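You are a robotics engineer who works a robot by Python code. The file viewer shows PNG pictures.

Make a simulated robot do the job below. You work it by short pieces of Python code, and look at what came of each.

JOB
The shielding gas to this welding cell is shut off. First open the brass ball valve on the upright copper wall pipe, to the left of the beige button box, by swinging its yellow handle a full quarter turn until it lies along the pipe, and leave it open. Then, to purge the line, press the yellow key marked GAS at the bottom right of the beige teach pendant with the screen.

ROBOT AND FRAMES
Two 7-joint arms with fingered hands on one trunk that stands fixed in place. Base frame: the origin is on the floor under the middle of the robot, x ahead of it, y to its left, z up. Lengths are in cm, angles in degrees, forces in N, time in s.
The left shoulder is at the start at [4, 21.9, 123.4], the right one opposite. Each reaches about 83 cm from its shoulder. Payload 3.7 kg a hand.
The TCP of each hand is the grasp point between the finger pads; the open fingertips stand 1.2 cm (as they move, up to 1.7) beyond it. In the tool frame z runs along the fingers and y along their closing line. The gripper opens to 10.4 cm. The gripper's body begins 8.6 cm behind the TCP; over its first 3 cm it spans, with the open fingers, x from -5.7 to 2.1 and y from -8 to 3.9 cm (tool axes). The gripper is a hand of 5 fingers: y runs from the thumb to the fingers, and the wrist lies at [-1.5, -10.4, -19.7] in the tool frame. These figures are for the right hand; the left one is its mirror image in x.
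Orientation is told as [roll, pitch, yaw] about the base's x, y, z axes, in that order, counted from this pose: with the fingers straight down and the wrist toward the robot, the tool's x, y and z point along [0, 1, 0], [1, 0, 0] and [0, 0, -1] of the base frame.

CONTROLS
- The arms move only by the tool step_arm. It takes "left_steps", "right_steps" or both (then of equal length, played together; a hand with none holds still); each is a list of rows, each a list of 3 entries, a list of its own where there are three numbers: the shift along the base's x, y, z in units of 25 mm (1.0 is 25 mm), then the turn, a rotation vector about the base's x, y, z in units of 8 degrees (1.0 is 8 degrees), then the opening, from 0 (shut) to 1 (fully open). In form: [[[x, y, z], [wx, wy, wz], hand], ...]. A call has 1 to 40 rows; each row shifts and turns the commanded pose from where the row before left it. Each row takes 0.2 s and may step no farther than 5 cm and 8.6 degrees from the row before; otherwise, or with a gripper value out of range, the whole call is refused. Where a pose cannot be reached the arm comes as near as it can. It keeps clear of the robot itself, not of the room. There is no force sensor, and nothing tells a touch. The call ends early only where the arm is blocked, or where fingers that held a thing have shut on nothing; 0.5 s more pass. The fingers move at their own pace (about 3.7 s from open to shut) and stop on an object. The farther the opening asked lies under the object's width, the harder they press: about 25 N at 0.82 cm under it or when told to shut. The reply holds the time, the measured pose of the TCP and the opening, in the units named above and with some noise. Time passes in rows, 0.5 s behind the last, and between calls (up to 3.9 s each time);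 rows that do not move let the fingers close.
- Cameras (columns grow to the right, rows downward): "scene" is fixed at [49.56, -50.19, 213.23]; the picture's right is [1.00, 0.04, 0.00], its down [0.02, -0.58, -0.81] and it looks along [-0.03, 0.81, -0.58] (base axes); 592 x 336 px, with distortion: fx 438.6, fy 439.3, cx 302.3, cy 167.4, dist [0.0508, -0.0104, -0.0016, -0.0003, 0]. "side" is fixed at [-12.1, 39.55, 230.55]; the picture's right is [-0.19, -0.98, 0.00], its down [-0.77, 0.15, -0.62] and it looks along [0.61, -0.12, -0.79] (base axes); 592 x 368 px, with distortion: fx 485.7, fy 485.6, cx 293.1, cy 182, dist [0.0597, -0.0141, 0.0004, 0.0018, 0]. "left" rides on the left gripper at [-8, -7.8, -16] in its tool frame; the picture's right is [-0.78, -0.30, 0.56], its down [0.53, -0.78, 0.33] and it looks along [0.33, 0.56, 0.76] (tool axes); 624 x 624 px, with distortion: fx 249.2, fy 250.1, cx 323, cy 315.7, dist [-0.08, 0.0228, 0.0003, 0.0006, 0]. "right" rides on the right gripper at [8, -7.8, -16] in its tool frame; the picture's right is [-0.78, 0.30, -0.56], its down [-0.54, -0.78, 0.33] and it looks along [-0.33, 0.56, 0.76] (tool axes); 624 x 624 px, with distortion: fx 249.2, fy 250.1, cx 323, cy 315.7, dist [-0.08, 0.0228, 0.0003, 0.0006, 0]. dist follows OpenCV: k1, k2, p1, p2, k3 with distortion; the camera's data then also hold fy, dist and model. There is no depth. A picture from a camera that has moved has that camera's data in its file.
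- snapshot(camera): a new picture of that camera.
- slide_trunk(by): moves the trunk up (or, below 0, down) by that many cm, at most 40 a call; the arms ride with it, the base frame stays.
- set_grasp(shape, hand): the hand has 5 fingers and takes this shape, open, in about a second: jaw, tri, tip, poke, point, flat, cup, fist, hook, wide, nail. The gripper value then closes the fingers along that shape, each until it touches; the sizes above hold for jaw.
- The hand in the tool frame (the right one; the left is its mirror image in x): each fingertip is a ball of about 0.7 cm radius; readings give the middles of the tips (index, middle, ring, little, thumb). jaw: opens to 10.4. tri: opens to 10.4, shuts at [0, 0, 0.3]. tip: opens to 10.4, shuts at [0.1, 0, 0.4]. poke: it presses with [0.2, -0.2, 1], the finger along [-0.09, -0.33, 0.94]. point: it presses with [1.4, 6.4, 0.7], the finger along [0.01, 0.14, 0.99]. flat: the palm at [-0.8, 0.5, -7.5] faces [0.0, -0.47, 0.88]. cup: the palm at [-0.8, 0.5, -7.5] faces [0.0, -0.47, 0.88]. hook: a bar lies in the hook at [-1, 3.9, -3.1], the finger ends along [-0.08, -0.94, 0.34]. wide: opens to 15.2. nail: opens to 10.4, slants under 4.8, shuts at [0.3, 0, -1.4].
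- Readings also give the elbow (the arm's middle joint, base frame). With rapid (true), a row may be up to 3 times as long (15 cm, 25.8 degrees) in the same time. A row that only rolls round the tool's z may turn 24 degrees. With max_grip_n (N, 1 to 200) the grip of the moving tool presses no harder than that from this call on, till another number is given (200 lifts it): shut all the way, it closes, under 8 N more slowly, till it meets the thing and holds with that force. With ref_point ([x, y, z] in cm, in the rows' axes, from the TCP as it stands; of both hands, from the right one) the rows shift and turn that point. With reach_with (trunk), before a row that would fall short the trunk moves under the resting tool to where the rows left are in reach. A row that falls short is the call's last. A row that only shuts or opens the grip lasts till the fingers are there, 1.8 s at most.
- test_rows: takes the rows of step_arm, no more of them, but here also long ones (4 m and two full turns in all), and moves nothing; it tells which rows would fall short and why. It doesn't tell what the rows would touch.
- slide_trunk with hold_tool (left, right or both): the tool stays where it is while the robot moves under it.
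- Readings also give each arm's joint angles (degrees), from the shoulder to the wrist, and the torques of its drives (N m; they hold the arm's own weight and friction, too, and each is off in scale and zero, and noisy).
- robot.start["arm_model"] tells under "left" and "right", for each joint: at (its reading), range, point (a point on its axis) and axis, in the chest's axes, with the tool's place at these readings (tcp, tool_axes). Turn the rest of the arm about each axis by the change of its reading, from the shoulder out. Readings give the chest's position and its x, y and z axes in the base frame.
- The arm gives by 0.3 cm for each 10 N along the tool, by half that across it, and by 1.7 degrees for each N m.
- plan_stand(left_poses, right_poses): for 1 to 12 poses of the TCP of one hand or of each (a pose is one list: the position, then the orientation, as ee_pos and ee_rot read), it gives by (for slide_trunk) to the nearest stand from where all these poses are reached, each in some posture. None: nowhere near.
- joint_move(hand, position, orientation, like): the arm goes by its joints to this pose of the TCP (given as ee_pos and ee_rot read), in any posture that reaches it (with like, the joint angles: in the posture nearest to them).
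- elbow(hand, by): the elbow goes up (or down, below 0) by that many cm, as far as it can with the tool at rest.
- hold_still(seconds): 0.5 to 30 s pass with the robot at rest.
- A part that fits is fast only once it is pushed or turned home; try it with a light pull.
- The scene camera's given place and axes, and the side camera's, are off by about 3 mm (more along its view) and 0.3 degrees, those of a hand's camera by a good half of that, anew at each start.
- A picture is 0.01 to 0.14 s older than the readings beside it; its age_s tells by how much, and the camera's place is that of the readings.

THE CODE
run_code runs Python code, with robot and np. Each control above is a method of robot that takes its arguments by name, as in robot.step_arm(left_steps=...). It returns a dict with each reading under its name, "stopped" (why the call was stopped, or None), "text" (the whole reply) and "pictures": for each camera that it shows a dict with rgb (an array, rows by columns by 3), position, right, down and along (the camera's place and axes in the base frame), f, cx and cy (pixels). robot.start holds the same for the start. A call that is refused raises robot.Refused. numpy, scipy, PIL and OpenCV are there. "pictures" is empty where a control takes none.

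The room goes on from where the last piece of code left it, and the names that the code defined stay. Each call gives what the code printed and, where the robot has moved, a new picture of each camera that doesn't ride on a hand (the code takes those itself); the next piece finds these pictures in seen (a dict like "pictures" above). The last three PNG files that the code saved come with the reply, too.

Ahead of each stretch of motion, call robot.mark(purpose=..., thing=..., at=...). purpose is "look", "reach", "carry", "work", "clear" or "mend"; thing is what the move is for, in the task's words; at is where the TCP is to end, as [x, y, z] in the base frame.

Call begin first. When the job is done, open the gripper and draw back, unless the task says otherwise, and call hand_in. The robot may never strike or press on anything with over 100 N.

Request:
begin()

```text
The code runs in /workdir/runs/start0.
time_s: 0.0
left_ee_pos: [31.48, 37.68, 158.93]
left_ee_rot: [0.0, 0.0, -0.1]
left_width: 10.36
left_shape: jaw
left_fingertips: [[-0.63, 5.9, 0.3], [1.08, 5.91, 0.37], [2.76, 6.04, 0.06], [4.22, 5.66, -1.83], [0.03, -5.92, 0.2]]
left_joint angles: [168.8, 5.8, 117.1, 25.5, 44.4, 115.2, 148.5]
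left_joint torques: [5.93, -4.65, -0.42, -3.13, 0.36, -0.71, 0.0]
left_elbow: [11.22, 26.96, 154.25]
right_ee_pos: [38.48, -21.97, 137.67]
right_ee_rot: [0.1, 0.0, 0.0]
right_width: 10.37
right_shape: jaw
right_fingertips: [[0.59, 5.76, 0.27], [-1.16, 5.84, 0.49], [-2.77, 5.9, 0.02], [-4.22, 5.77, -1.82], [0.0, -5.95, 0.18]]
right_joint angles: [-7.8, 136.1, 52.2, 101.8, 119.8, -81.5, 45.0]
right_joint torques: [5.68, 5.02, 5.01, -4.81, -0.59, 0.48, 0.01]
right_elbow: [8.53, -42.8, 146.97]
trunk travel left (down, up): [-47.1, 0.0]
chest position: [0.01, -0.08, 123.38]
chest axes: [[1.0, 0.0, -0.0009], [0.0, 1.0, 0.0001], [0.0009, -0.0001, 1.0]]
at 0 s; pictures: scene, side
```

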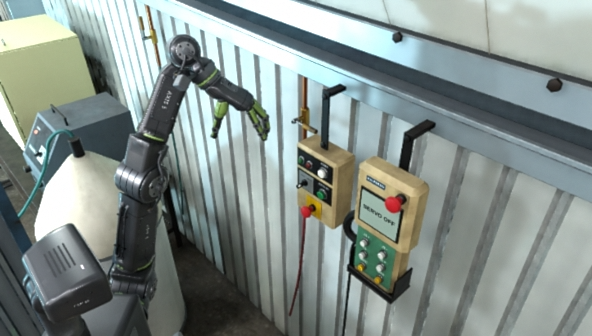

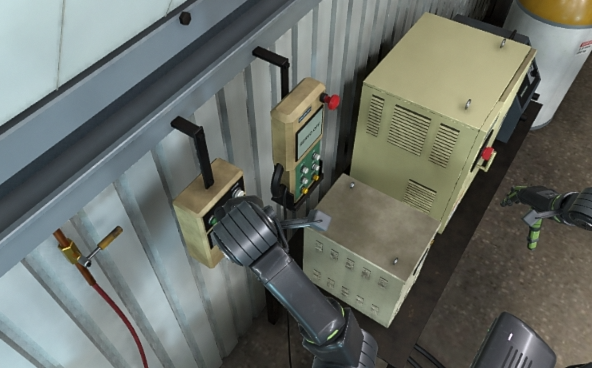

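```python
from PIL import Image
import cv2, json
print(robot.start.keys())
P=robot.start['pictures']
for k,v in P.items():
    print(k,{a:b for a,b in v.items() if a!='rgb'})
print(robot.start['arm_model'])
def save(img,name,s=1,box=None):
    im=Image.fromarray(img)
    if box: im=im.crop(box)
    im=im.resize((int(im.width*s),int(im.height*s)),Image.BICUBIC)
    im.save(name)
save(P['scene']['rgb'],'a.png',2.5)
save(P['side']['rgb'],'b.png',2.5)
r=robot.snapshot(camera='left')
L0=r['pictures']['left']
print({a:b for a,b in L0.items() if a!='rgb'})
save(L0['rgb'],'c.png',2)
```

```text
dict_keys(['stopped', 'text', 'time_s', 'left_ee_pos', 'left_ee_rot', 'left_width', 'left_shape', 'left_fingertips', 'left_joint angles', 'left_joint torques', 'left_elbow', 'right_ee_pos', 'right_ee_rot', 'right_width', 'right_shape', 'right_fingertips', 'right_joint angles', 'right_joint torques', 'right_elbow', 'trunk travel left (down, up)', 'chest position', 'chest axes', 'pictures', 'arm_model'])
scene {'position': array([ 49.56, -50.19, 213.23]), 'right': array([0.9994, 0.0358, 0.    ]), 'down': array([ 0.0209, -0.5827, -0.8124]), 'along': array([-0.0291,  0.8119, -0.583 ]), 'f': 438.6, 'cx': 302.3, 'cy': 167.4, 'fy': 439.3, 'dist': array([ 0.0508, -0.0104, -0.0016, -0.0003,  0.    ]), 'model': 'radial', 'age_s': 0.12}
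right {'position': array([ 30.8 , -13.98, 153.57]), 'right': array([ 0.2957, -0.777 ,  0.5557]), 'down': array([-0.7772, -0.5339, -0.333 ]), 'along': array([ 0.5555, -0.3334, -0.7618]), 'f': 249.2, 'cx': 323.0, 'cy': 315.7, 'fy': 250.1, 'dist': array([-0.08  ,  0.0228,  0.0003,  0.0006,  0.    ]), 'model': 'radial', 'age_s': 0.131}
left {'position': array([ 23.75,  29.75, 174.94]), 'right': array([-0.2954, -0.7764, -0.5567]), 'down': array([-0.7775,  0.534 , -0.3322]), 'along': array([ 0.5552,  0.3347, -0.7614]), 'f': 249.2, 'cx': 323.0, 'cy': 315.7, 'fy': 250.1, 'dist': array([-0.08  ,  0.0228,  0.0003,  0.0006,  0.    ]), 'model': 'radial', 'age_s': 0.139}
side {'position': array([-12.1 ,  39.55, 230.55]), 'right': array([-0.1887, -0.982 ,  0.    ]), 'down': array([-0.7711,  0.1482, -0.6193]), 'along': array([ 0.6081, -0.1169, -0.7852]), 'f': 485.7, 'cx': 293.1, 'cy': 182.0, 'fy': 485.6, 'dist': array([ 0.0597, -0.0141,  0.0004,  0.0018,  0.    ]), 'model': 'radial', 'age_s': 0.128}
{'left': {'at': [168.8, 5.81, 117.12, 25.54, 44.38, 115.16, 148.48], 'range': [[-66.0, 170.0], [-23.0, 147.0], [-147.0, 147.0], [2.0, 144.0], [-164.0, 164.0], [-115.0, 115.0], [-172.0, 172.0]], 'point': [[3.89, 15.08, 0.06], [3.89, 21.93, 0.06], [5.72, 22.89, 9.35], [10.85, 26.91, 30.67], [13.61, 29.84, 39.37], [20.75, 39.26, 55.38], [24.07, 39.26, 51.0]], 'axis': [[0.0, -1.0, 0.0001], [-0.9811, 0.0, 0.1934], [-0.1924, -0.1014, -0.9761], [-0.8821, 0.4536, 0.1268], [-0.3589, -0.4732, -0.8045], [-0.4171, 0.8524, -0.3152], [-0.6032, -0.0002, 0.7976]], 'slides': [False, False, False, False, False, False, False], 'tcp': [31.23, 37.76, 35.68], 'tool_axes': [[-0.0002, 1.0, 0.0001], [1.0, 0.0002, 0.0017], [0.0017, 0.0001, -1.0]]}, 'right': {'at': [-7.79, 136.08, 52.15, 101.79, 119.77, -81.52, 45.01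], 'range': [[-66.0, 170.0], [-23.0, 147.0], [-147.0, 147.0], [2.0, 144.0], [-164.0, 164.0], [-115.0, 115.0], [-172.0, 172.0]], 'point': [[3.89, -15.05, 0.06], [3.89, -21.9, 0.06], [4.82, -28.5, 6.86], [8.33, -42.76, 23.63], [14.87, -37.34, 28.07], [27.76, -23.43, 34.13], [31.08, -23.43, 29.74]], 'axis': [[0.0, -1.0, 0.0001], [-0.9909, 0.0, 0.1347], [0.097, -0.6935, 0.7139], [-0.7251, 0.4421, 0.528], [0.6476, 0.6986, 0.3044], [0.5635, -0.7079, 0.4259], [0.6029, -0.0001, -0.7978]], 'slides': [False, False, False, False, False, False, False], 'tcp': [38.24, -21.93, 14.42], 'tool_axes': [[0.001, 1.0, 0.0007], [1.0, -0.001, 0.0014], [0.0014, 0.0007, -1.0]]}}
{'position': array([ 23.75,  29.75, 174.94]), 'right': array([-0.2954, -0.7764, -0.5567]), 'down': array([-0.7775,  0.534 , -0.3322]), 'along': array([ 0.5552,  0.3347, -0.7614]), 'f': 249.2, 'cx': 323.0, 'cy': 315.7, 'fy': 250.1, 'dist': array([-0.08  ,  0.0228,  0.0003,  0.0006,  0.    ]), 'model': 'radial', 'age_s': 0.139}
at 0 s; pictures: a.png, b.png, c.png
```

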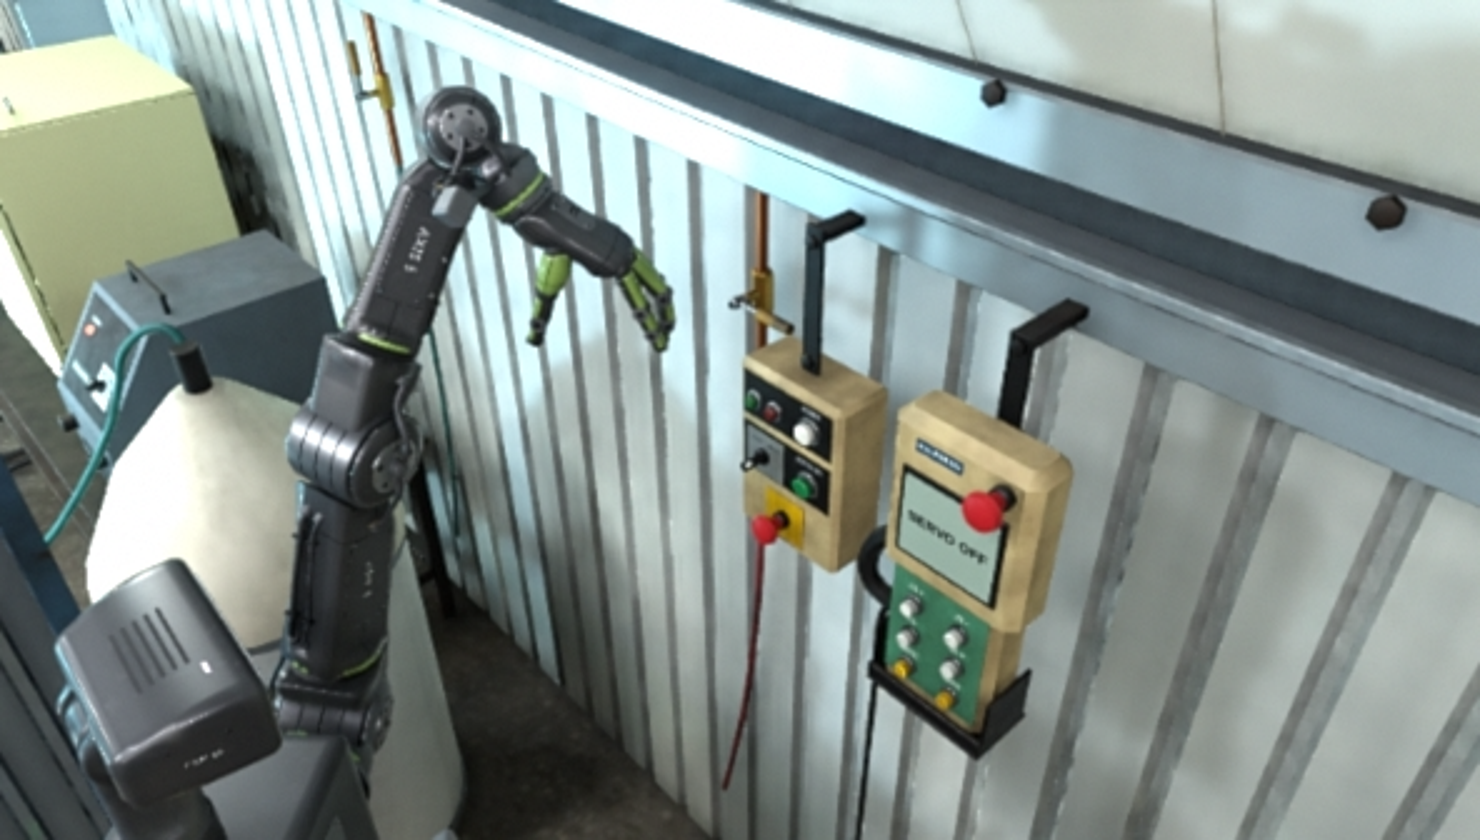

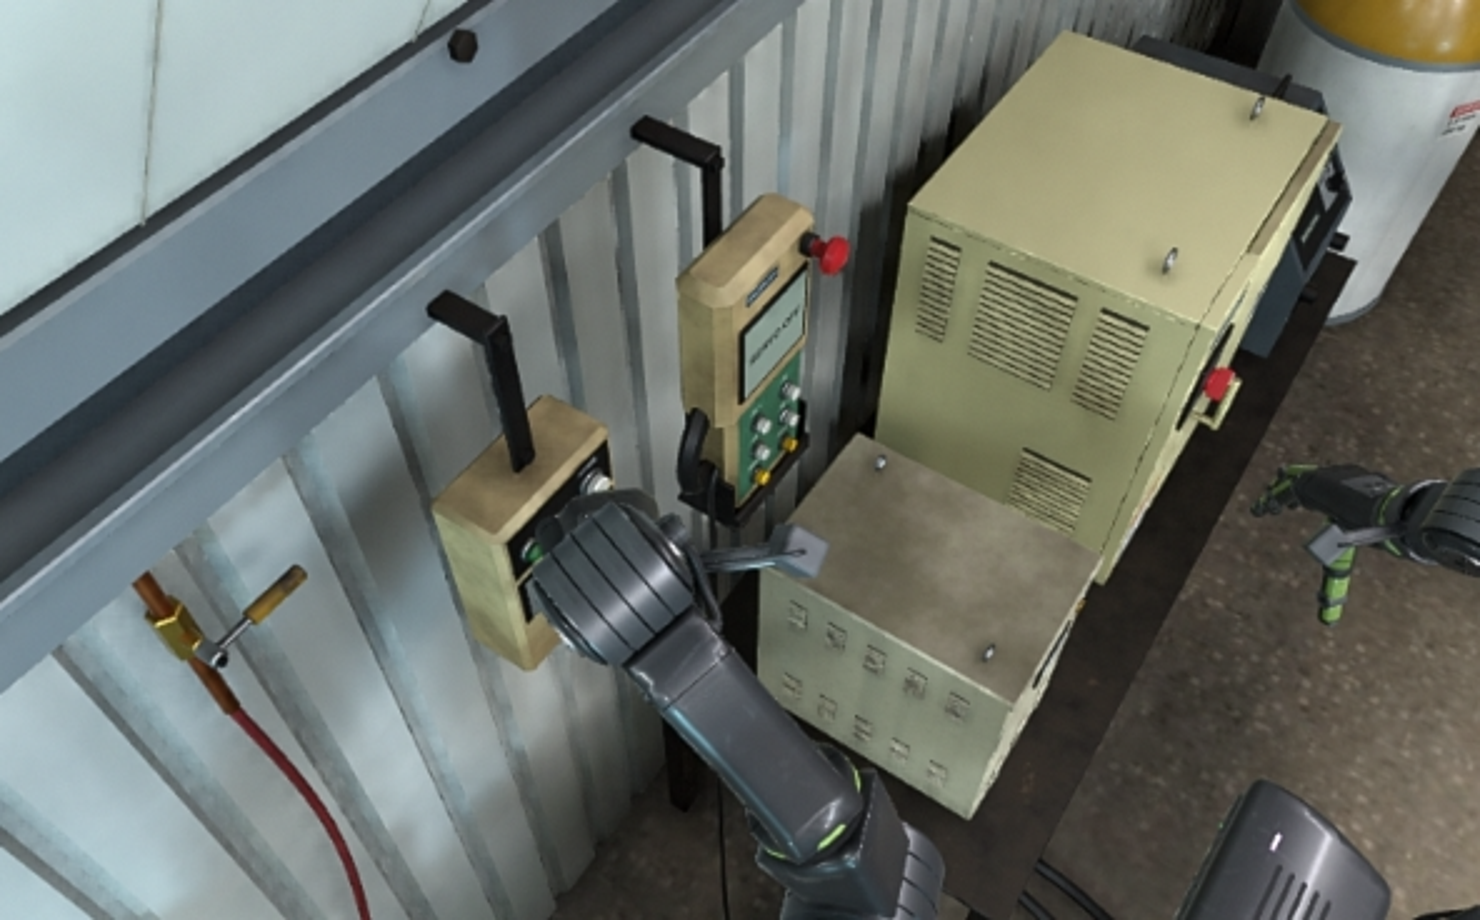

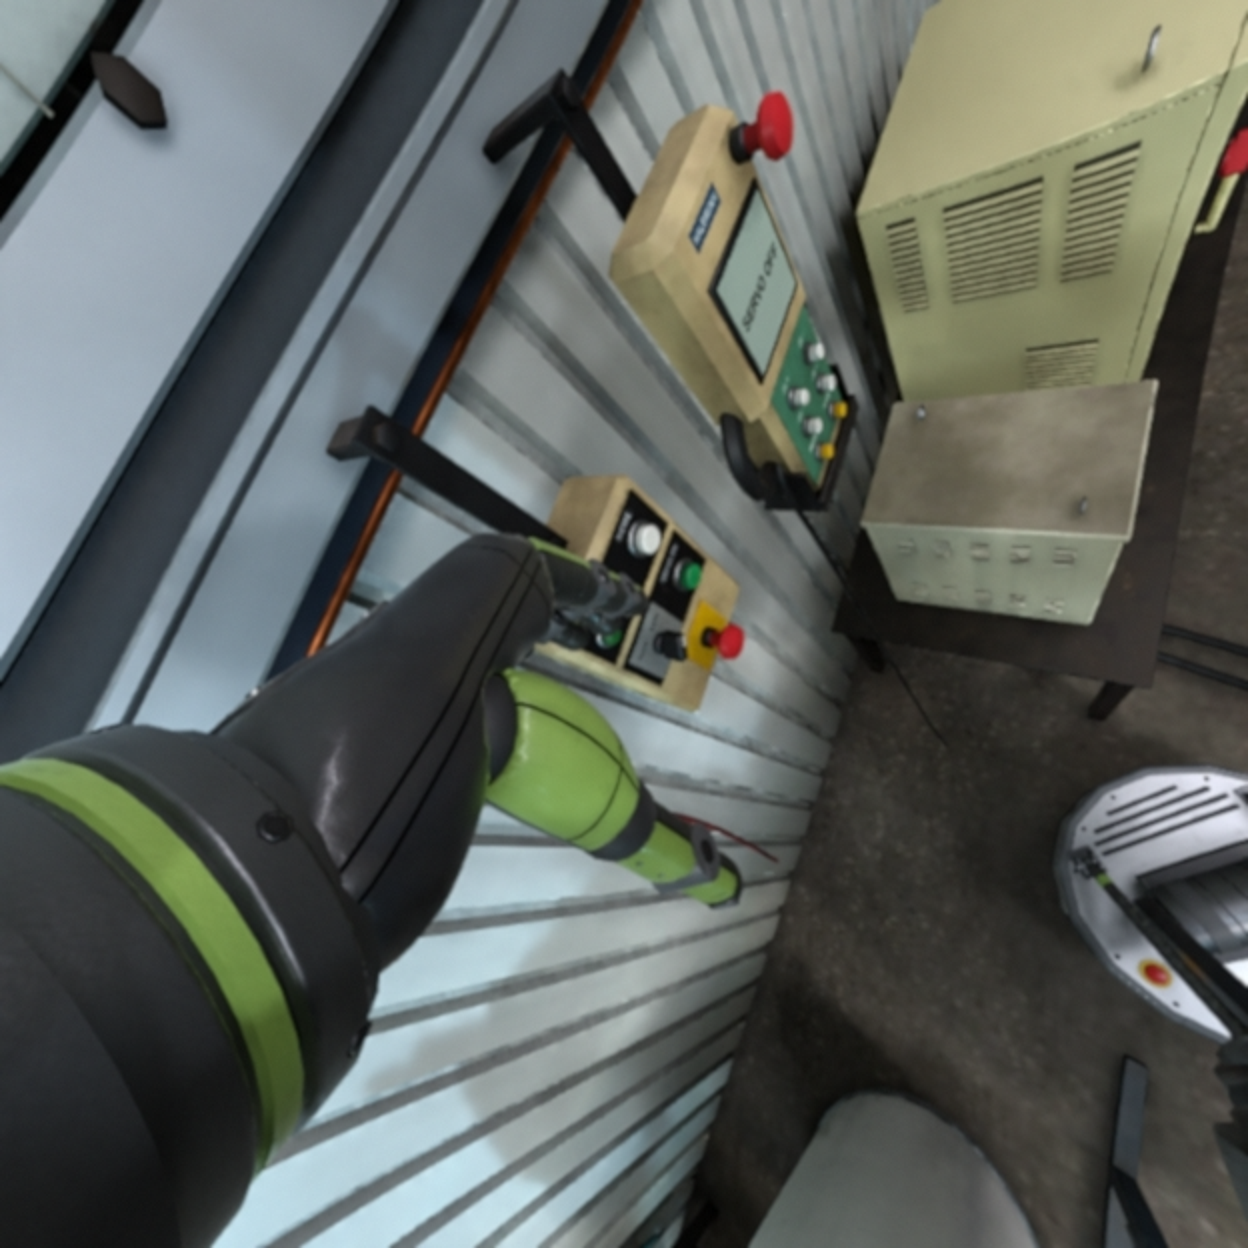

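```python
def avg(cam,n=8):
    ims=[]
    for i in range(n):
        p=robot.snapshot(camera=cam)['pictures'][cam]
        ims.append(p['rgb'].astype(float))
    p=dict(p); p['rgb']=np.clip(np.mean(ims,0),0,255).astype(np.uint8)
    return p
SC=avg('scene'); SD=avg('side'); R0=avg('right'); L0=avg('left')
from PIL import ImageDraw
def zoom(p,box,s,name,grid=10,pts=None):
    im=Image.fromarray(p['rgb']).crop(box)
    im=im.resize((int(im.width*s),int(im.height*s)),Image.BICUBIC)
    d=ImageDraw.Draw(im)
    if grid:
        for x in range((box[0]//grid+1)*grid,box[2],grid):
            X=(x+0.5-box[0])*s; d.line([(X,0),(X,10)],fill=(255,0,255)); d.text((X+2,10),str(x),fill=(255,0,255))
        for y in range((box[1]//grid+1)*grid,box[3],grid):
            Y=(y+0.5-box[1])*s; d.line([(0,Y),(10,Y)],fill=(255,0,255)); d.text((12,Y-5),str(y),fill=(255,0,255))
    if pts is not None:
        for q in pts:
            X=(q[0]+.5-box[0])*s;Y=(q[1]+.5-box[1])*s
            d.ellipse([X-3,Y-3,X+3,Y+3],outline=(255,0,255))
    im.save(name)
zoom(SC,(280,90,340,150),16,'a.png')
zoom(SD,(45,215,135,300),11,'b.png')
save(R0['rgb'],'c.png',2)
```

```text
at 0 s; pictures: a.png, b.png, c.png
```

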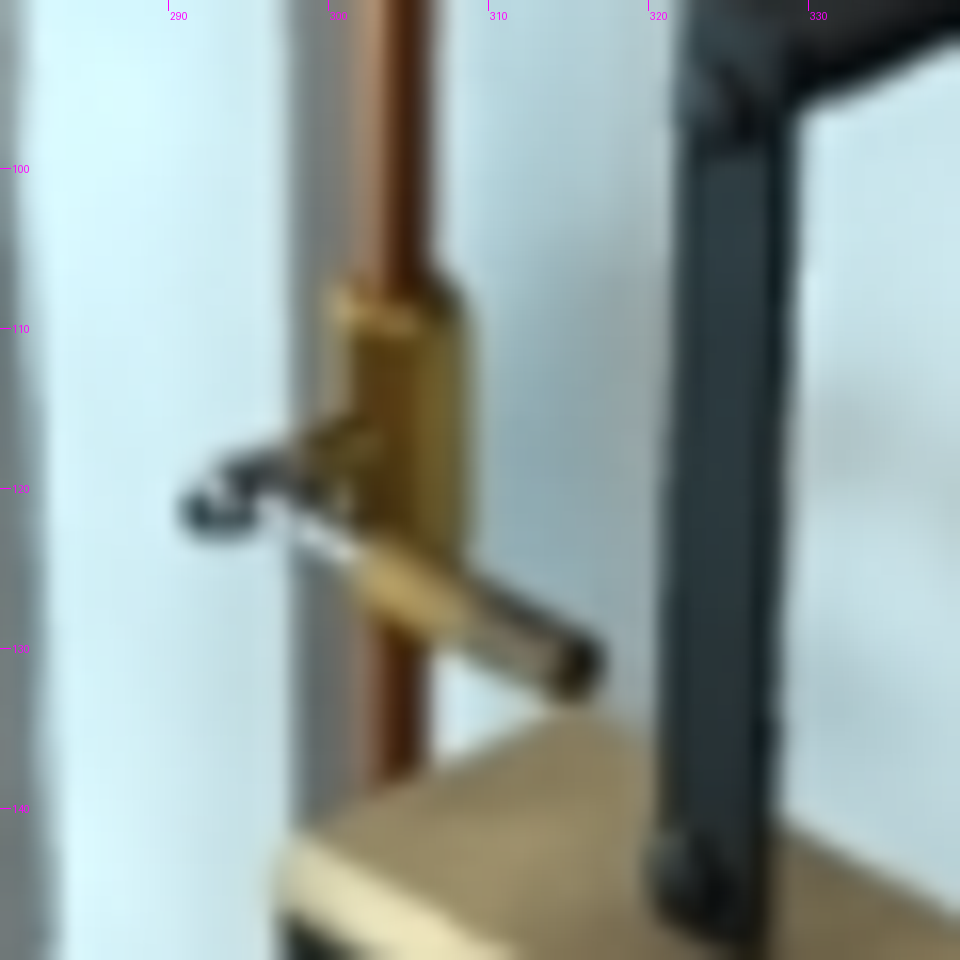

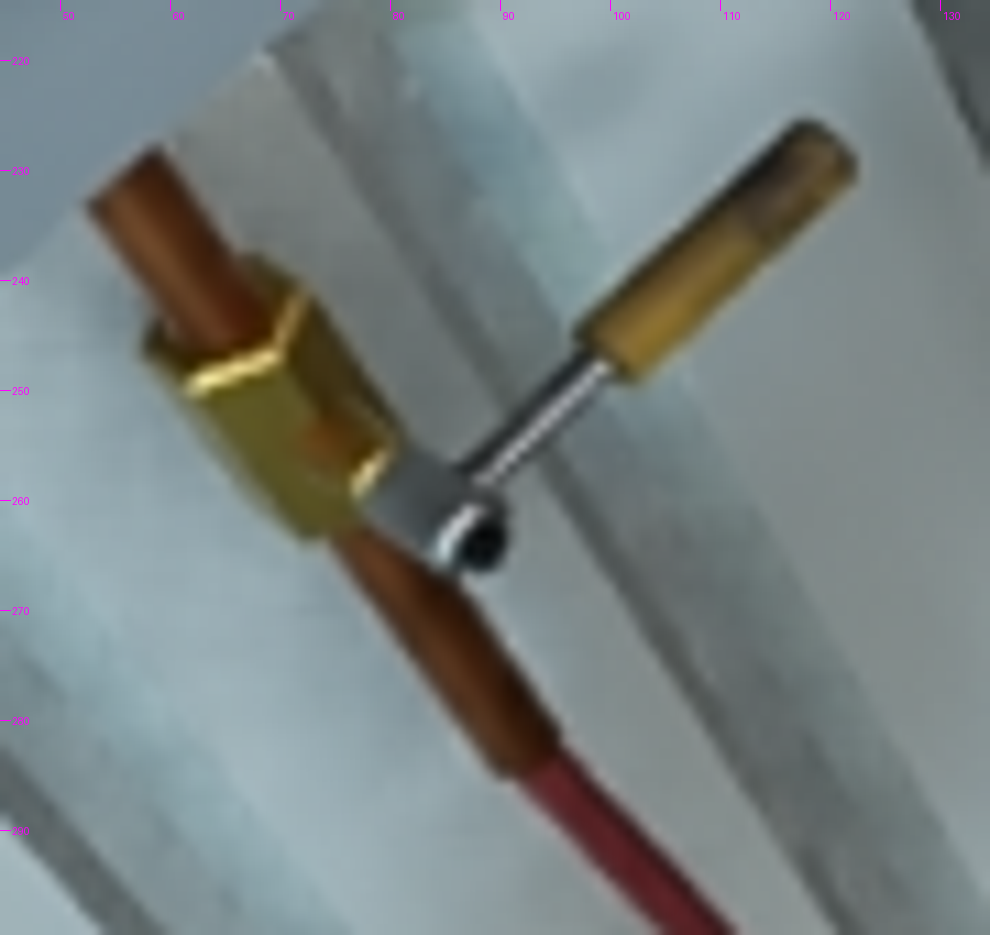

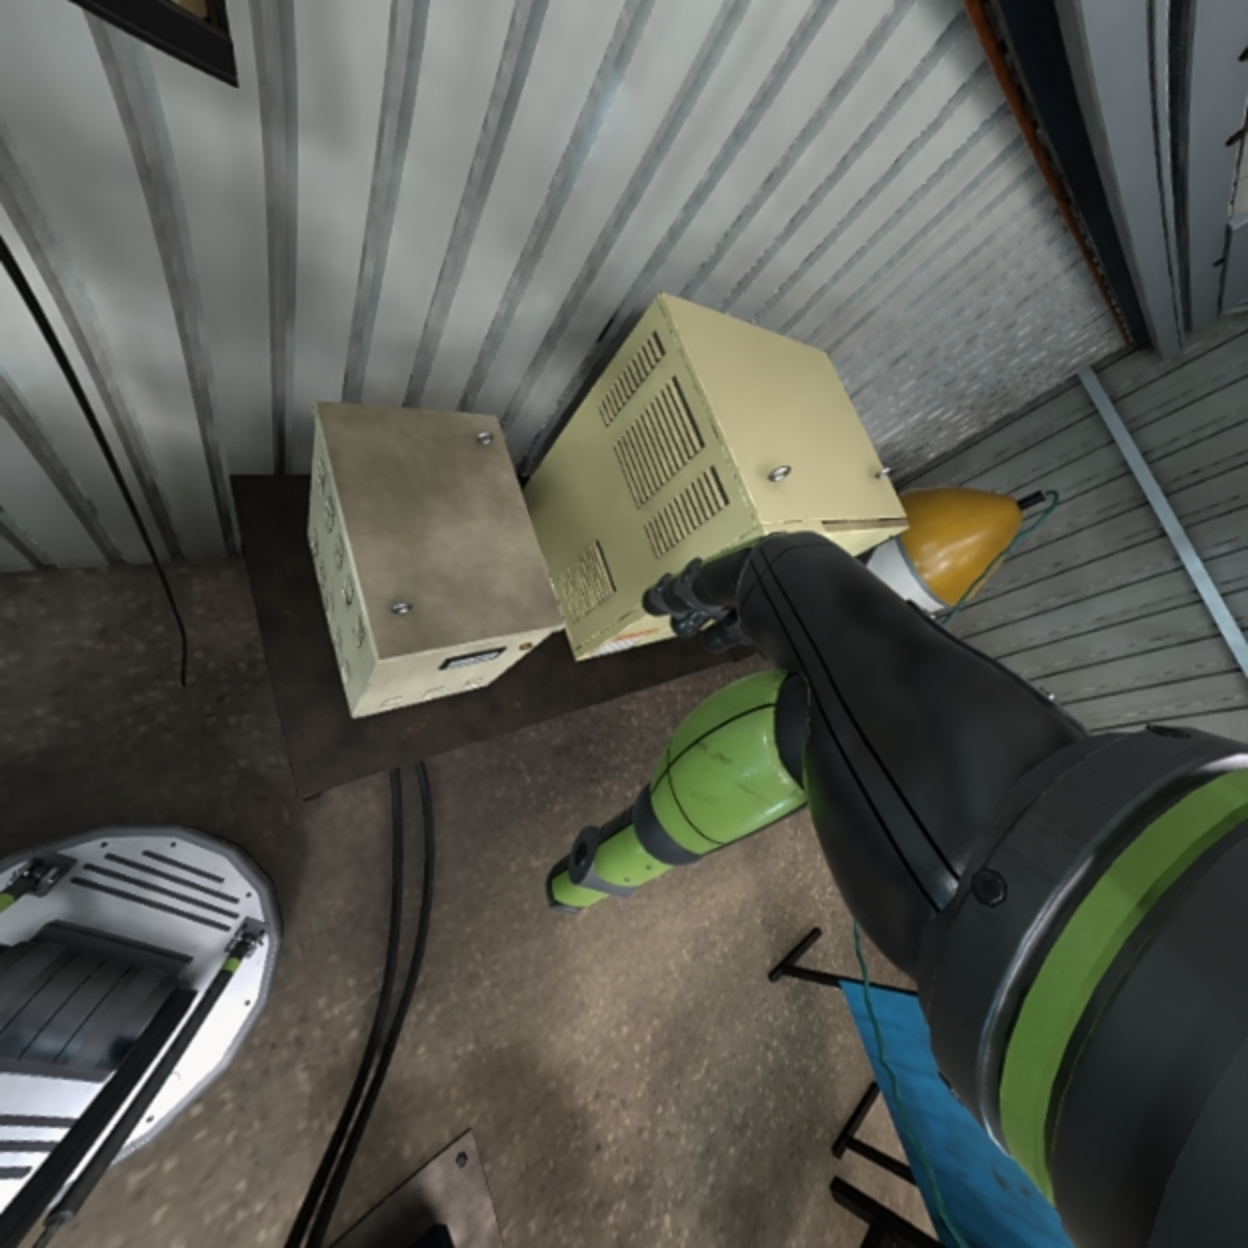

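```python
def K(p): return np.array([[p['f'],0,p['cx']],[0,p['fy'],p['cy']],[0,0,1.]])
def ray(p,uv):
    x=cv2.undistortPointsIter(np.array([[uv]],float),K(p),np.array(p['dist'],float),None,None,(3,100,1e-9))[0,0]
    d=p['right']*x[0]+p['down']*x[1]+p['along']
    return np.array(p['position'],float),d/np.linalg.norm(d)
def proj(p,X):
    X=np.atleast_2d(X)-p['position']
    C=np.stack([X@p['right'],X@p['down'],X@p['along']],1)
    return cv2.projectPoints(C,np.zeros(3),np.zeros(3),K(p),np.array(p['dist'],float))[0][:,0]
def tri(*obs):
    A=np.zeros((3,3));b=np.zeros(3);rs=[]
    for p,uv in obs:
        o,d=ray(p,uv);M=np.eye(3)-np.outer(d,d);A+=M;b+=M@o;rs.append((o,M))
    X=np.linalg.solve(A,b)
    return X,[round(float(np.linalg.norm(M@(X-o))),2) for o,M in rs]
np.set_printoptions(precision=2,suppress=True,linewidth=150)
pts={'tip':((315.2,131),(120.2,227.3)),'sleeve0':((303,125.3),(100,246.5)),'nut':((292.6,121.5),(88.3,263.5)),'hub':((295.2,120.5),(84.5,260.5)),'bodytop':((304.3,107.8),(64.7,243)),}
for k,(a,b) in pts.items(): print(k,*tri((SC,a),(SD,b)))
zoom(SC,(335,145,440,310),6.5,'a.png')
zoom(SD,(260,70,350,220),7,'b.png')
zoom(L0,(350,140,445,265),9,'c.png')
```

```text
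tip [ 49.4   64.45 144.61] [0.04, 0.04]
sleeve0 [ 45.61  68.35 144.3 ] [0.1, 0.1]
nut [ 42.18  70.43 144.31] [0.0, 0.0]
hub [ 42.99  71.2  144.28] [0.04, 0.04]
bodytop [ 45.79  74.12 147.3 ] [0.07, 0.07]
at 0 s; pictures: a.png, b.png, c.png
```

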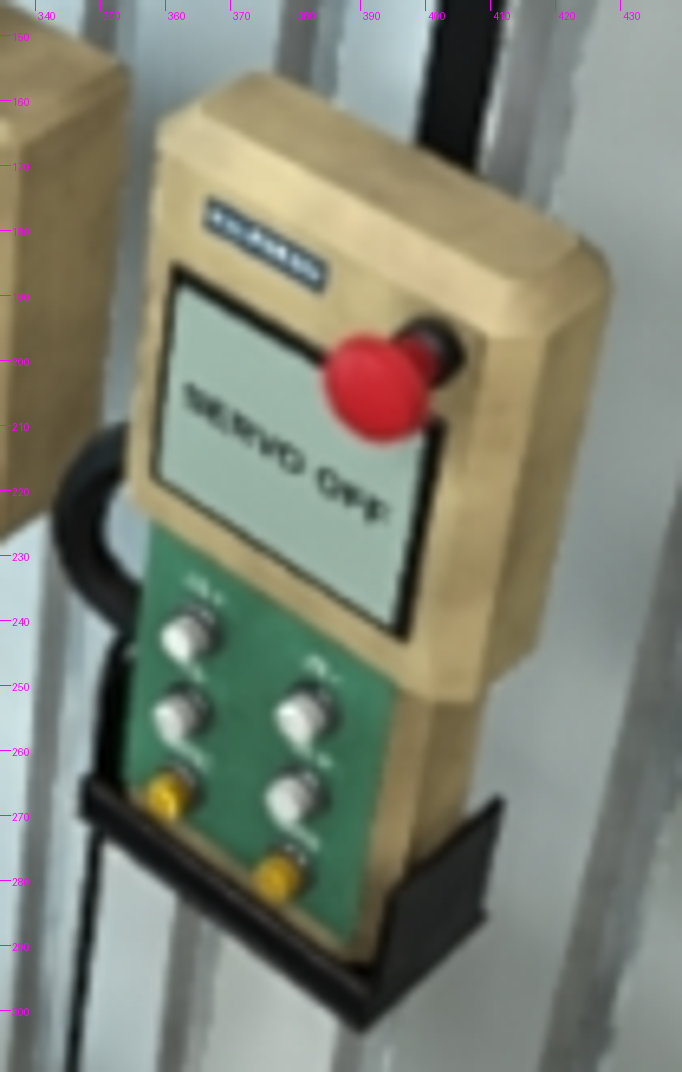

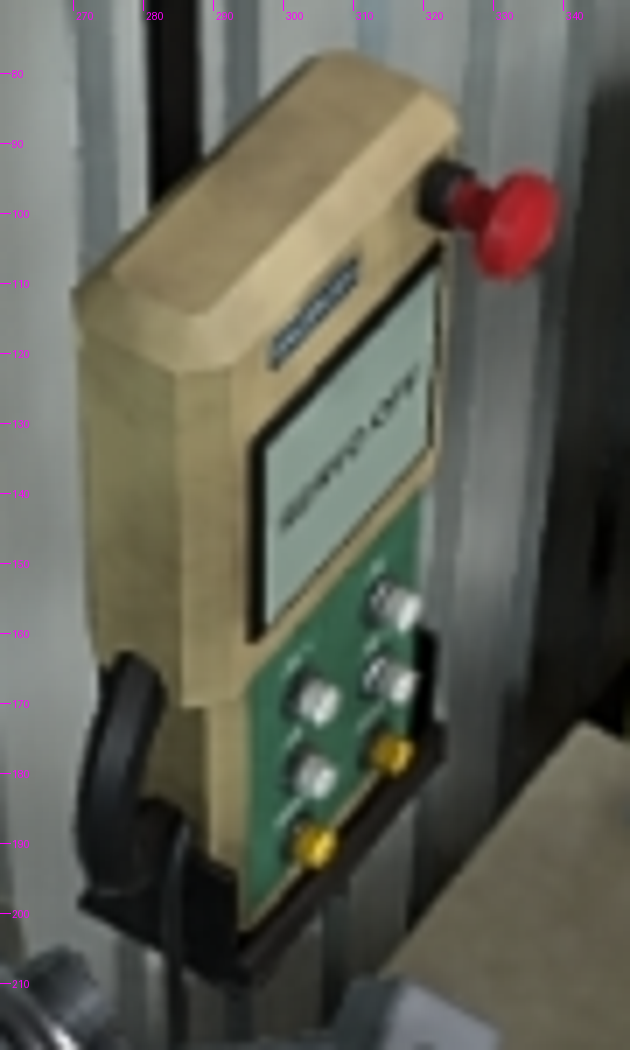

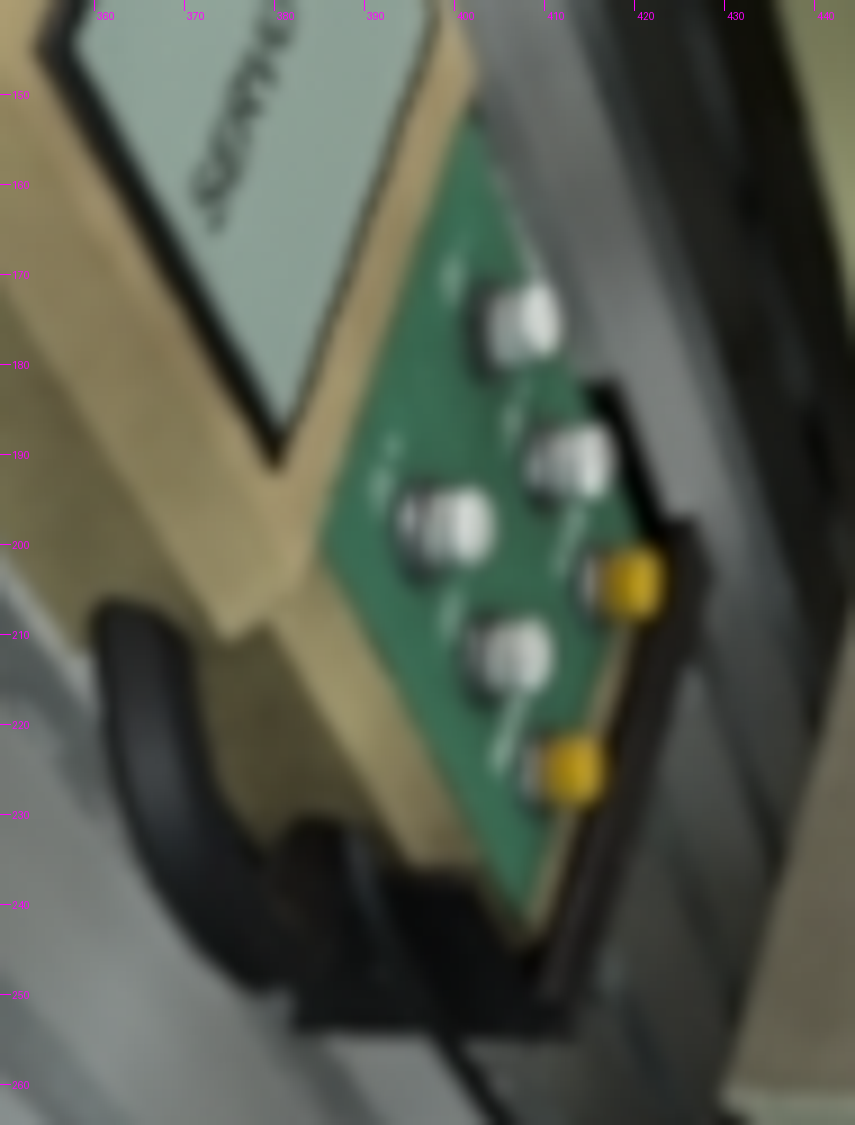

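```python
kp={'gas':((377,280.2),(316.2,177.6),(421.6,204.2)),
'yl':((359.8,267.6),(305.2,190.8),(414.8,225.1)),
'mr':((378.7,268.2),(317,167.4),(415.9,190.7)),
'ml':((361.2,255.6),(305.3,180.8),(409,212.3)),
'tr':((380.5,255.5),(317.6,156.7),(409.7,174.9)),
'tl':((362.3,243.2),(305.8,170.2),(402.3,197.9)),
'scrBL':((357.6,218.7),(295,161.6),(380,191.8)),
'scrTL':((361,184.3),(295,132.5),(353.3,145)),
}
for k,(a,b,c) in kp.items(): print(k,*tri((SC,a),(SD,b),(L0,c)),tri((SC,a),(SD,b))[0])
for k,(a,b) in {'scrTR':((403.2,209.5),(322.6,103.8)),'scrBR':((397.3,244),(321.7,133.5)),'estop':((392,204.8),(334.5,102.3)),'trayFR':((390,303),(323,178.5)),'trayFRt':((391.3,297.5),(323,173)),'trayFL':((346.8,270),(294.5,210.5))}.items(): print(k,*tri((SC,a),(SD,b)))
zoom(SC,(125,0,185,70),14,'a.png')
zoom(SC,(285,70,375,240),6,'b.png')
zoom(SD,(160,105,260,275),6,'c.png')
```

```text
gas [ 64.49  18.45 132.02] [0.05, 0.26, 0.28] [ 64.6   18.66 131.85]
yl [ 60.81  22.16 132.01] [0.01, 0.23, 0.23] [ 60.88  22.34 131.85]
mr [ 64.5   18.46 136.11] [0.04, 0.2, 0.22] [ 64.58  18.62 136.  ]
ml [ 60.83  22.18 136.1 ] [0.01, 0.26, 0.27] [ 60.91  22.4  135.94]
tr [ 64.49  18.46 140.27] [0.03, 0.21, 0.22] [ 64.57  18.63 140.13]
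tl [ 60.79  22.17 140.23] [0.02, 0.25, 0.24] [ 60.85  22.36 140.09]
scrBL [ 59.66  25.07 145.28] [0.21, 0.24, 0.18] [ 59.68  25.21 145.11]
scrTL [ 59.6   25.18 154.97] [0.04, 0.18, 0.16] [ 59.63  25.3  154.92]
scrTR [ 67.47  17.43 154.81] [0.03, 0.03]
scrBR [ 67.41  17.21 145.24] [0.02, 0.02]
estop [ 64.64  15.56 157.51] [0.01, 0.01]
trayFR [ 67.72  15.94 127.14] [0.06, 0.06]
trayFRt [ 67.85  15.96 129.22] [0.03, 0.03]
trayFL [ 58.28  25.53 127.39] [0.21, 0.21]
at 0 s; pictures: a.png, b.png, c.png
```

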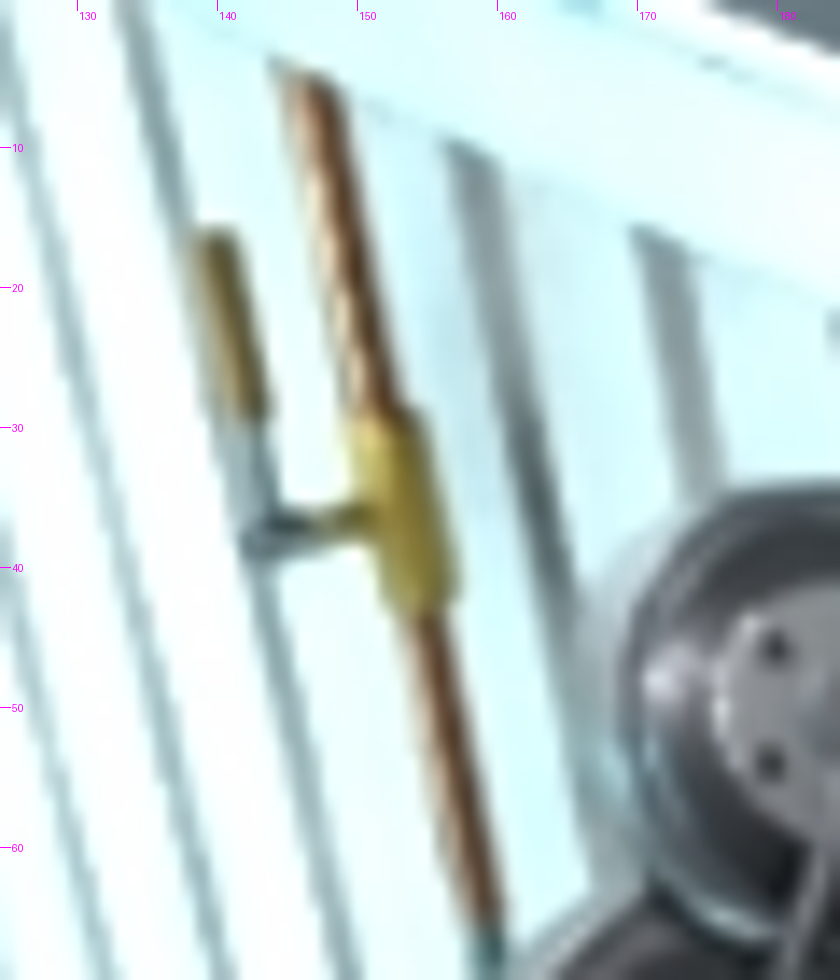

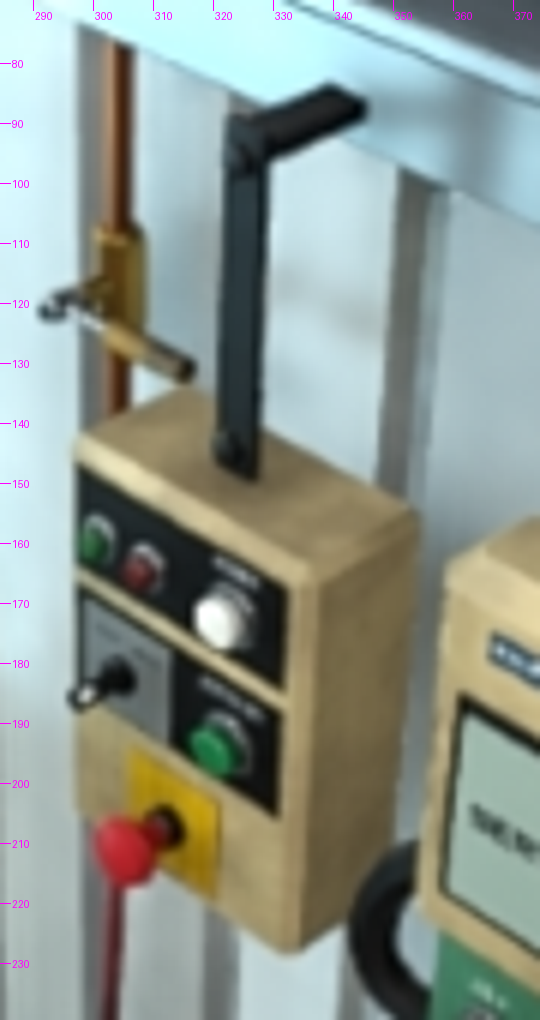

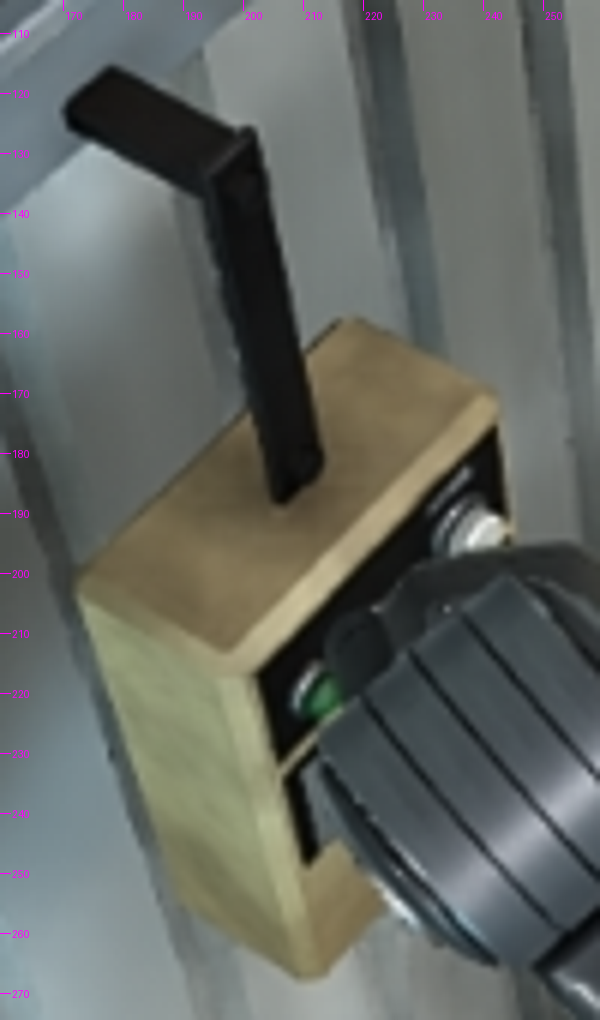

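```python
ang=np.radians(44.6)
N=np.array([np.cos(ang),np.sin(ang),0]);U=np.array([np.sin(ang),-np.cos(ang),0]);Z=np.array([0,0,1.])
W=np.stack([U,N,Z])
def w(X): return W@np.array(X)
def b(x): return W.T@np.array(x)
for k,(a,c) in {**pts,'boxTFL':((297.5,143),(199,215)),'boxTFR':((334.5,165.5),(242,171)),'boxTBL':((315.5,134),(173,201)),'boxTBR':((353.5,155),(217,157.5)),'boxBFL':((297.5,204.5),(211.5,268)),'brk_wallL':((339.5,83),(170,122)),'brk_wallR':((345.5,86),(178,115)),'brkFR':((329,91.5),(201.5,126)),'white':((320.5,173.3),(241,193.5)),
 'gas':kp['gas'][:2],'estop':((392,204.8),(334.5,102.3)),'trayFRt':((391.3,297.5),(323,173)),'scrBR':((397.3,244),(321.7,133.5))}.items():
    X,e=tri((SC,a),(SD,c)); print(k,X,w(X),e)
X,e=tri((SC,(305,211.5)),(L0,(367,321)));print('box estop',X,w(X),e)
X,e=tri((SC,(297.5,185.8)),(L0,(341,325)));print('box toggle',X,w(X),e)
def onplane(p,uv,n,d):
    o,r=ray(p,uv);return o+r*(d-o@n)/(r@n)
print('shoulderL',w([4,21.9,123.4]),'R',w([4,-21.9,123.4]),'tcpL',w([31.48,37.68,158.93]),'tcpR',w([38.48,-21.97,137.67]))
```

```text
tip [ 49.4   64.45 144.61] [-11.2   80.43 144.61] [0.04, 0.04]
sleeve0 [ 45.61  68.35 144.3 ] [-16.64  80.46 144.3 ] [0.1, 0.1]
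nut [ 42.18  70.43 144.31] [-20.53  79.49 144.31] [0.0, 0.0]
hub [ 42.99  71.2  144.28] [-20.51  80.6  144.28] [0.04, 0.04]
bodytop [ 45.79  74.12 147.3 ] [-20.63  84.65 147.3 ] [0.07, 0.07]
boxTFL [ 44.82  47.53 150.98] [ -2.37  65.29 150.98] [0.05, 0.05]
boxTFR [ 54.39  37.76 150.95] [ 11.3   65.24 150.95] [0.11, 0.11]
boxTBL [ 49.47  52.48 150.78] [ -2.63  72.08 150.78] [0.02, 0.02]
boxTBR [ 59.3   42.62 150.86] [ 11.29  72.15 150.86] [0.08, 0.08]
boxBFL [ 44.7   47.85 129.49] [ -2.68  65.43 129.49] [0.08, 0.08]
brk_wallL [ 55.09  49.67 167.14] [  3.32  74.1  167.14] [0.03, 0.03]
brk_wallR [ 56.53  48.11 167.16] [  5.44  74.04 167.16] [0.05, 0.05]
brkFR [ 52.46  44.04 167.6 ] [  5.48  68.27 167.6 ] [0.02, 0.02]
white [ 51.    38.69 147.75] [  8.26  63.48 147.75] [0.05, 0.05]
gas [ 64.6   18.66 131.85] [ 32.07  59.1  131.85] [0.04, 0.04]
estop [ 64.64  15.56 157.51] [ 34.31  56.95 157.51] [0.01, 0.01]
trayFRt [ 67.85  15.96 129.22] [ 36.28  59.52 129.22] [0.03, 0.03]
scrBR [ 67.41  17.21 145.24] [ 35.07  60.08 145.24] [0.02, 0.02]
box estop [ 46.97  39.73 133.8 ] [  4.69  61.34 133.8 ] [0.14, 0.14]
box toggle [ 44.96  42.29 140.74] [  1.46  61.71 140.74] [0.0, 0.0]
shoulderL [-12.78  18.23 123.4 ] R [ 18.4  -12.53 123.4 ] tcpL [ -4.73  48.87 158.93] tcpR [ 42.66  11.97 137.67]
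at 0 s; pictures: none, as the robot has not moved
```

```python
from scipy.spatial.transform import Rotation as Rot, Slerp
R00=np.array([[0,1,0],[1,0,0],[0,0,-1.]]).T
def rpy2R(r): return Rot.from_euler('xyz',r,degrees=True).as_matrix()@R00
def R2rpy(R): return Rot.from_matrix(R@R00.T).as_euler('xyz',degrees=True)
def rv(ax,deg): return Rot.from_rotvec(np.array(ax)*np.radians(deg)).as_matrix()
print('beam lower edge',w(onplane(SC,(304,77),N,74.1)),w(onplane(SD,(55.5,230.5),N,74.1)))
print('wall foot',w(onplane(L0,(400,425),Z,0)),w(onplane(SD,(240,338),Z,0)),w(onplane(SC,(260,310),Z,0)))
for k,(a,c) in {'small TBL':((344,174),(158,201)),'smallTBR':((344,174),(248,208)),'smallTFR':((440,221),(282,314)),'bigTBL':((363,82),(331,147)),'bigTFL':((487,131),(382,266))}.items():
    X,e=tri((SD,a),(R0,c));print(k,w(X),e)
for z in (100,110,120,130): print('drumtop',z,w(onplane(SC,(78,155),Z,z)),onplane(SC,(78,155),Z,z))
print('drum foot',w(onplane(L0,(440,546),Z,0)),w(onplane(SC,(186,310),Z,0)))
HUB=b([-20.55,80.5,144.35])
def graspR(pitch,yaw):
    R=np.stack([-U,Z,N],1)
    R=R@rv([0,1,0],-yaw)     # tool z toward the right
    return rv(-U,pitch)@R    # tool z downward
def boxd(X,lo=(-3,64.8,129.2),hi=(11.7,72.5,151.2)):
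    x=w(X);return np.linalg.norm(np.maximum(np.maximum(np.array(lo)-x,x-np.array(hi)),0))
for pitch in (0,10,15,20,30):
  for yaw in (0,10,15,20):
    R=graspR(pitch,yaw);p=HUB+7.3*U
    dc=[];dw=[]
    for a in range(0,95,5):
        Q=rv(-N,a);Ra=Q@R;pa=HUB+Q@(p-HUB)
        dc.append(boxd(pa+Ra@[-8,-7.8,-16]));dw.append(boxd(pa+Ra@[1.5,-10.4,-19.7]))
    print(pitch,yaw,'z',w(R[:,2]),'cam %.1f wrist %.1f'%(min(dc),min(dw)),w(pa))
```

```text
beam lower edge [ -9.48  74.1  164.53] [-23.24  74.1  164.65]
wall foot [-29.16  88.12   0.  ] [20.13 89.19  0.  ] [-61.73  88.6    0.  ]
small TBL [ 43.44  54.11 113.9 ] [7.39, 7.39]
smallTBR [71.54 69.87 86.09] [0.04, 0.04]
smallTFR [73.33 30.78 83.81] [0.55, 0.55]
bigTBL [ 94.6   77.82 111.46] [0.17, 0.17]
bigTFL [ 93.33  31.24 112.91] [0.63, 0.63]
drumtop 100 [-121.67   38.05  100.  ] [-58.34 113.35 100.  ]
drumtop 110 [-104.7   34.7  110. ] [-48.81  98.91 110.  ]
drumtop 120 [-87.72  31.34 120.  ] [-39.28  84.47 120.  ]
drumtop 130 [-70.75  27.98 130.  ] [-29.75  70.02 130.  ]
drum foot [-79.43  47.7    0.  ] [-90.46  57.68  -0.  ]
0 0 z [-0.  1.  0.] cam 0.5 wrist 6.9 [-20.55  80.5  151.65]
0 10 z [0.17 0.98 0.  ] cam 3.3 wrist 7.7 [-20.55  80.5  151.65]
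0 15 z [0.26 0.97 0.  ] cam 4.5 wrist 7.7 [-20.55  80.5  151.65]
0 20 z [0.34 0.94 0.  ] cam 5.8 wrist 7.5 [-20.55  80.5  151.65]
10 0 z [-0.    0.98 -0.17] cam 2.1 wrist 10.2 [-20.55  80.5  151.65]
10 10 z [ 0.17  0.97 -0.17] cam 5.0 wrist 11.4 [-20.55  80.5  151.65]
10 15 z [ 0.26  0.95 -0.17] cam 6.4 wrist 11.4 [-20.55  80.5  151.65]
10 20 z [ 0.34  0.93 -0.16] cam 7.8 wrist 11.1 [-20.55  80.5  151.65]
15 0 z [-0.    0.97 -0.26] cam 2.6 wrist 11.6 [-20.55  80.5  151.65]
15 10 z [ 0.17  0.95 -0.25] cam 5.6 wrist 13.1 [-20.55  80.5  151.65]
15 15 z [ 0.26  0.93 -0.25] cam 7.1 wrist 13.3 [-20.55  80.5  151.65]
15 20 z [ 0.34  0.91 -0.24] cam 8.5 wrist 12.9 [-20.55  80.5  151.65]
20 0 z [ 0.    0.94 -0.34] cam 2.9 wrist 12.7 [-20.55  80.5  151.65]
20 10 z [ 0.17  0.93 -0.34] cam 5.9 wrist 14.7 [-20.55  80.5  151.65]
20 15 z [ 0.26  0.91 -0.33] cam 7.4 wrist 15.1 [-20.55  80.5  151.65]
20 20 z [ 0.34  0.88 -0.32] cam 8.9 wrist 14.7 [-20.55  80.5  151.65]
30 0 z [-0.    0.87 -0.5 ] cam 3.0 wrist 13.5 [-20.55  80.5  151.65]
30 10 z [ 0.17  0.85 -0.49] cam 6.0 wrist 16.3 [-20.55  80.5  151.65]
30 15 z [ 0.26  0.84 -0.48] cam 7.5 wrist 17.7 [-20.55  80.5  151.65]
30 20 z [ 0.34  0.81 -0.47] cam 9.0 wrist 18.3 [-20.55  80.5  151.65]
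at 0 s; pictures: none, as the robot has not moved
```

```python
AM=robot.start['arm_model']
def fk(hand,q,chest=np.array([0,0,123.38])):
    m=AM[hand];R=np.eye(3);t=np.zeros(3);ps=[]
    for i in range(7):
        a=np.array(m['axis'][i]);a/=np.linalg.norm(a);p=np.array(m['point'][i])
        ps.append(R@p+t+chest)
        Q=rv(a,q[i]-m['at'][i]);t=t+R@(p-Q@p);R=R@Q
    return R@np.array(m['tcp'])+t+chest,R@np.array(m['tool_axes']).T,ps
st=robot.start
def pose(r,h): return np.array(r[h+'_ee_pos'],float),rpy2R(r[h+'_ee_rot'])
def rows_from(p0,R0_,poses):
    rows=[]
    for p,R,g in poses:
        rows.append([((p-p0)/2.5).tolist(),(np.degrees(Rot.from_matrix(R@R0_.T).as_rotvec())/8).tolist(),float(g)])
        p0,R0_=p,R
    return rows
def bez(P,t):
    P=[np.array(x,float) for x in P]
    while len(P)>1: P=[(1-t)*a+t*c for a,c in zip(P[:-1],P[1:])]
    return P[0]
def ease(n,k=3):
    v=np.array([min(1,(i+1)/k,(n-i)/k) for i in range(n)],float);return np.cumsum(v)/v.sum()
def slerp(Ra,Rb,t): return Rot.from_rotvec(Rot.from_matrix(Rb@Ra.T).as_rotvec()*min(1,max(0,t))).as_matrix()@Ra
RG=graspR(15,15);PG=HUB+7.2*U
p0,Rl0=pose(st,'left')
PRE=PG-8*RG[:,2]
path=[(bez([p0,b([-14,48,157]),PRE-14*RG[:,2],PRE],t),slerp(Rl0,RG,t/0.85),1-0.45*t) for t in ease(16)]
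rows=rows_from(p0,Rl0,path)
print(max(np.linalg.norm(r[0])*2.5 for r in rows),max(np.linalg.norm(r[1])*8 for r in rows))
full=path+[(PG,RG,.55)]+[(HUB+rv(-N,a)@(PG-HUB),rv(-N,a)@RG,.55) for a in range(10,100,10)]
t=robot.test_rows(left_steps=rows_from(p0,Rl0,full));print(t)
for p,R,g in path: print(w(p),'cam',w(p+R@[-8,-7.8,-16]),round(boxd(p+R@[-8,-7.8,-16]),1),round(boxd(p+R@[0,6,0]),1))
```

```text
2.888983376315904 6.846846024733285
{'stopped': None, 'text': 'left hand would fall short: row 20, 21, 22, 23, 24, 25, 26 (row 20: joint 1, 5 at its end (1 is at the shoulder); short by 1.4 cm and 12.0 degrees; another posture of the arm reaches the last pose; with reach_with the robot looks for a place from which the rows are in reach)\nleft fingertips at the last pose, as now bent (base frame): [[40.0, 76.3, 152.3], [40.4, 76.7, 150.7], [40.4, 76.8, 148.9], [39.3, 75.8, 147.0], [45.9, 66.2, 151.7]]', 'left hand would fall short': 'row 20, 21, 22, 23, 24, 25, 26 (row 20: joint 1, 5 at its end (1 is at the shoulder); short by 1.4 cm and 12.0 degrees; another posture of the arm reaches the last pose; with reach_with the robot looks for a place from which the rows are in reach)', 'left fingertips at the last pose, as now bent (base frame)': [[40.0, 76.3, 152.3], [40.4, 76.7, 150.7], [40.4, 76.8, 148.9], [39.3, 75.8, 147.0], [45.9, 66.2, 151.7]], 'pictures': {}}
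[ -5.38  48.83 158.78] cam [ -5.34  37.16 174.42] 36.2 14.0
[ -6.65  48.88 158.44] cam [ -6.87  36.24 173.31] 36.3 14.0
[ -8.43  49.25 157.81] cam [ -8.95  35.24 171.39] 36.3 13.7
[-10.06  49.97 157.06] cam [-10.75  34.71 169.21] 35.9 13.5
[-11.54  51.   156.2 ] cam [-12.25  34.63 166.81] 35.2 13.2
[-12.84  52.32 155.27] cam [-13.44  34.99 164.23] 34.2 13.0
[-13.97  53.9  154.27] cam [-14.32  35.79 161.52] 32.8 12.9
[-14.91  55.73 153.23] cam [-14.88  37.   158.72] 31.1 12.8
[-15.65  57.77 152.16] cam [-15.11  38.61 155.87] 29.2 12.9
[-16.19  59.99 151.09] cam [-15.02  40.61 153.01] 27.1 13.1
[-16.51  62.38 150.04] cam [-14.59  42.96 150.2 ] 24.7 13.4
[-16.6   64.9  149.02] cam [-13.85  45.65 147.48] 22.0 13.7
[-16.46  67.54 148.05] cam [-12.87  48.59 145.05] 19.0 13.7
[-16.07  70.26 147.15] cam [-12.48  51.31 144.15] 16.5 13.2
[-15.66  72.1  146.61] cam [-12.08  53.16 143.61] 14.8 12.8
[-15.42  73.04 146.35] cam [-11.83  54.09 143.35] 13.9 12.6
at 0 s; pictures: scene, side
```

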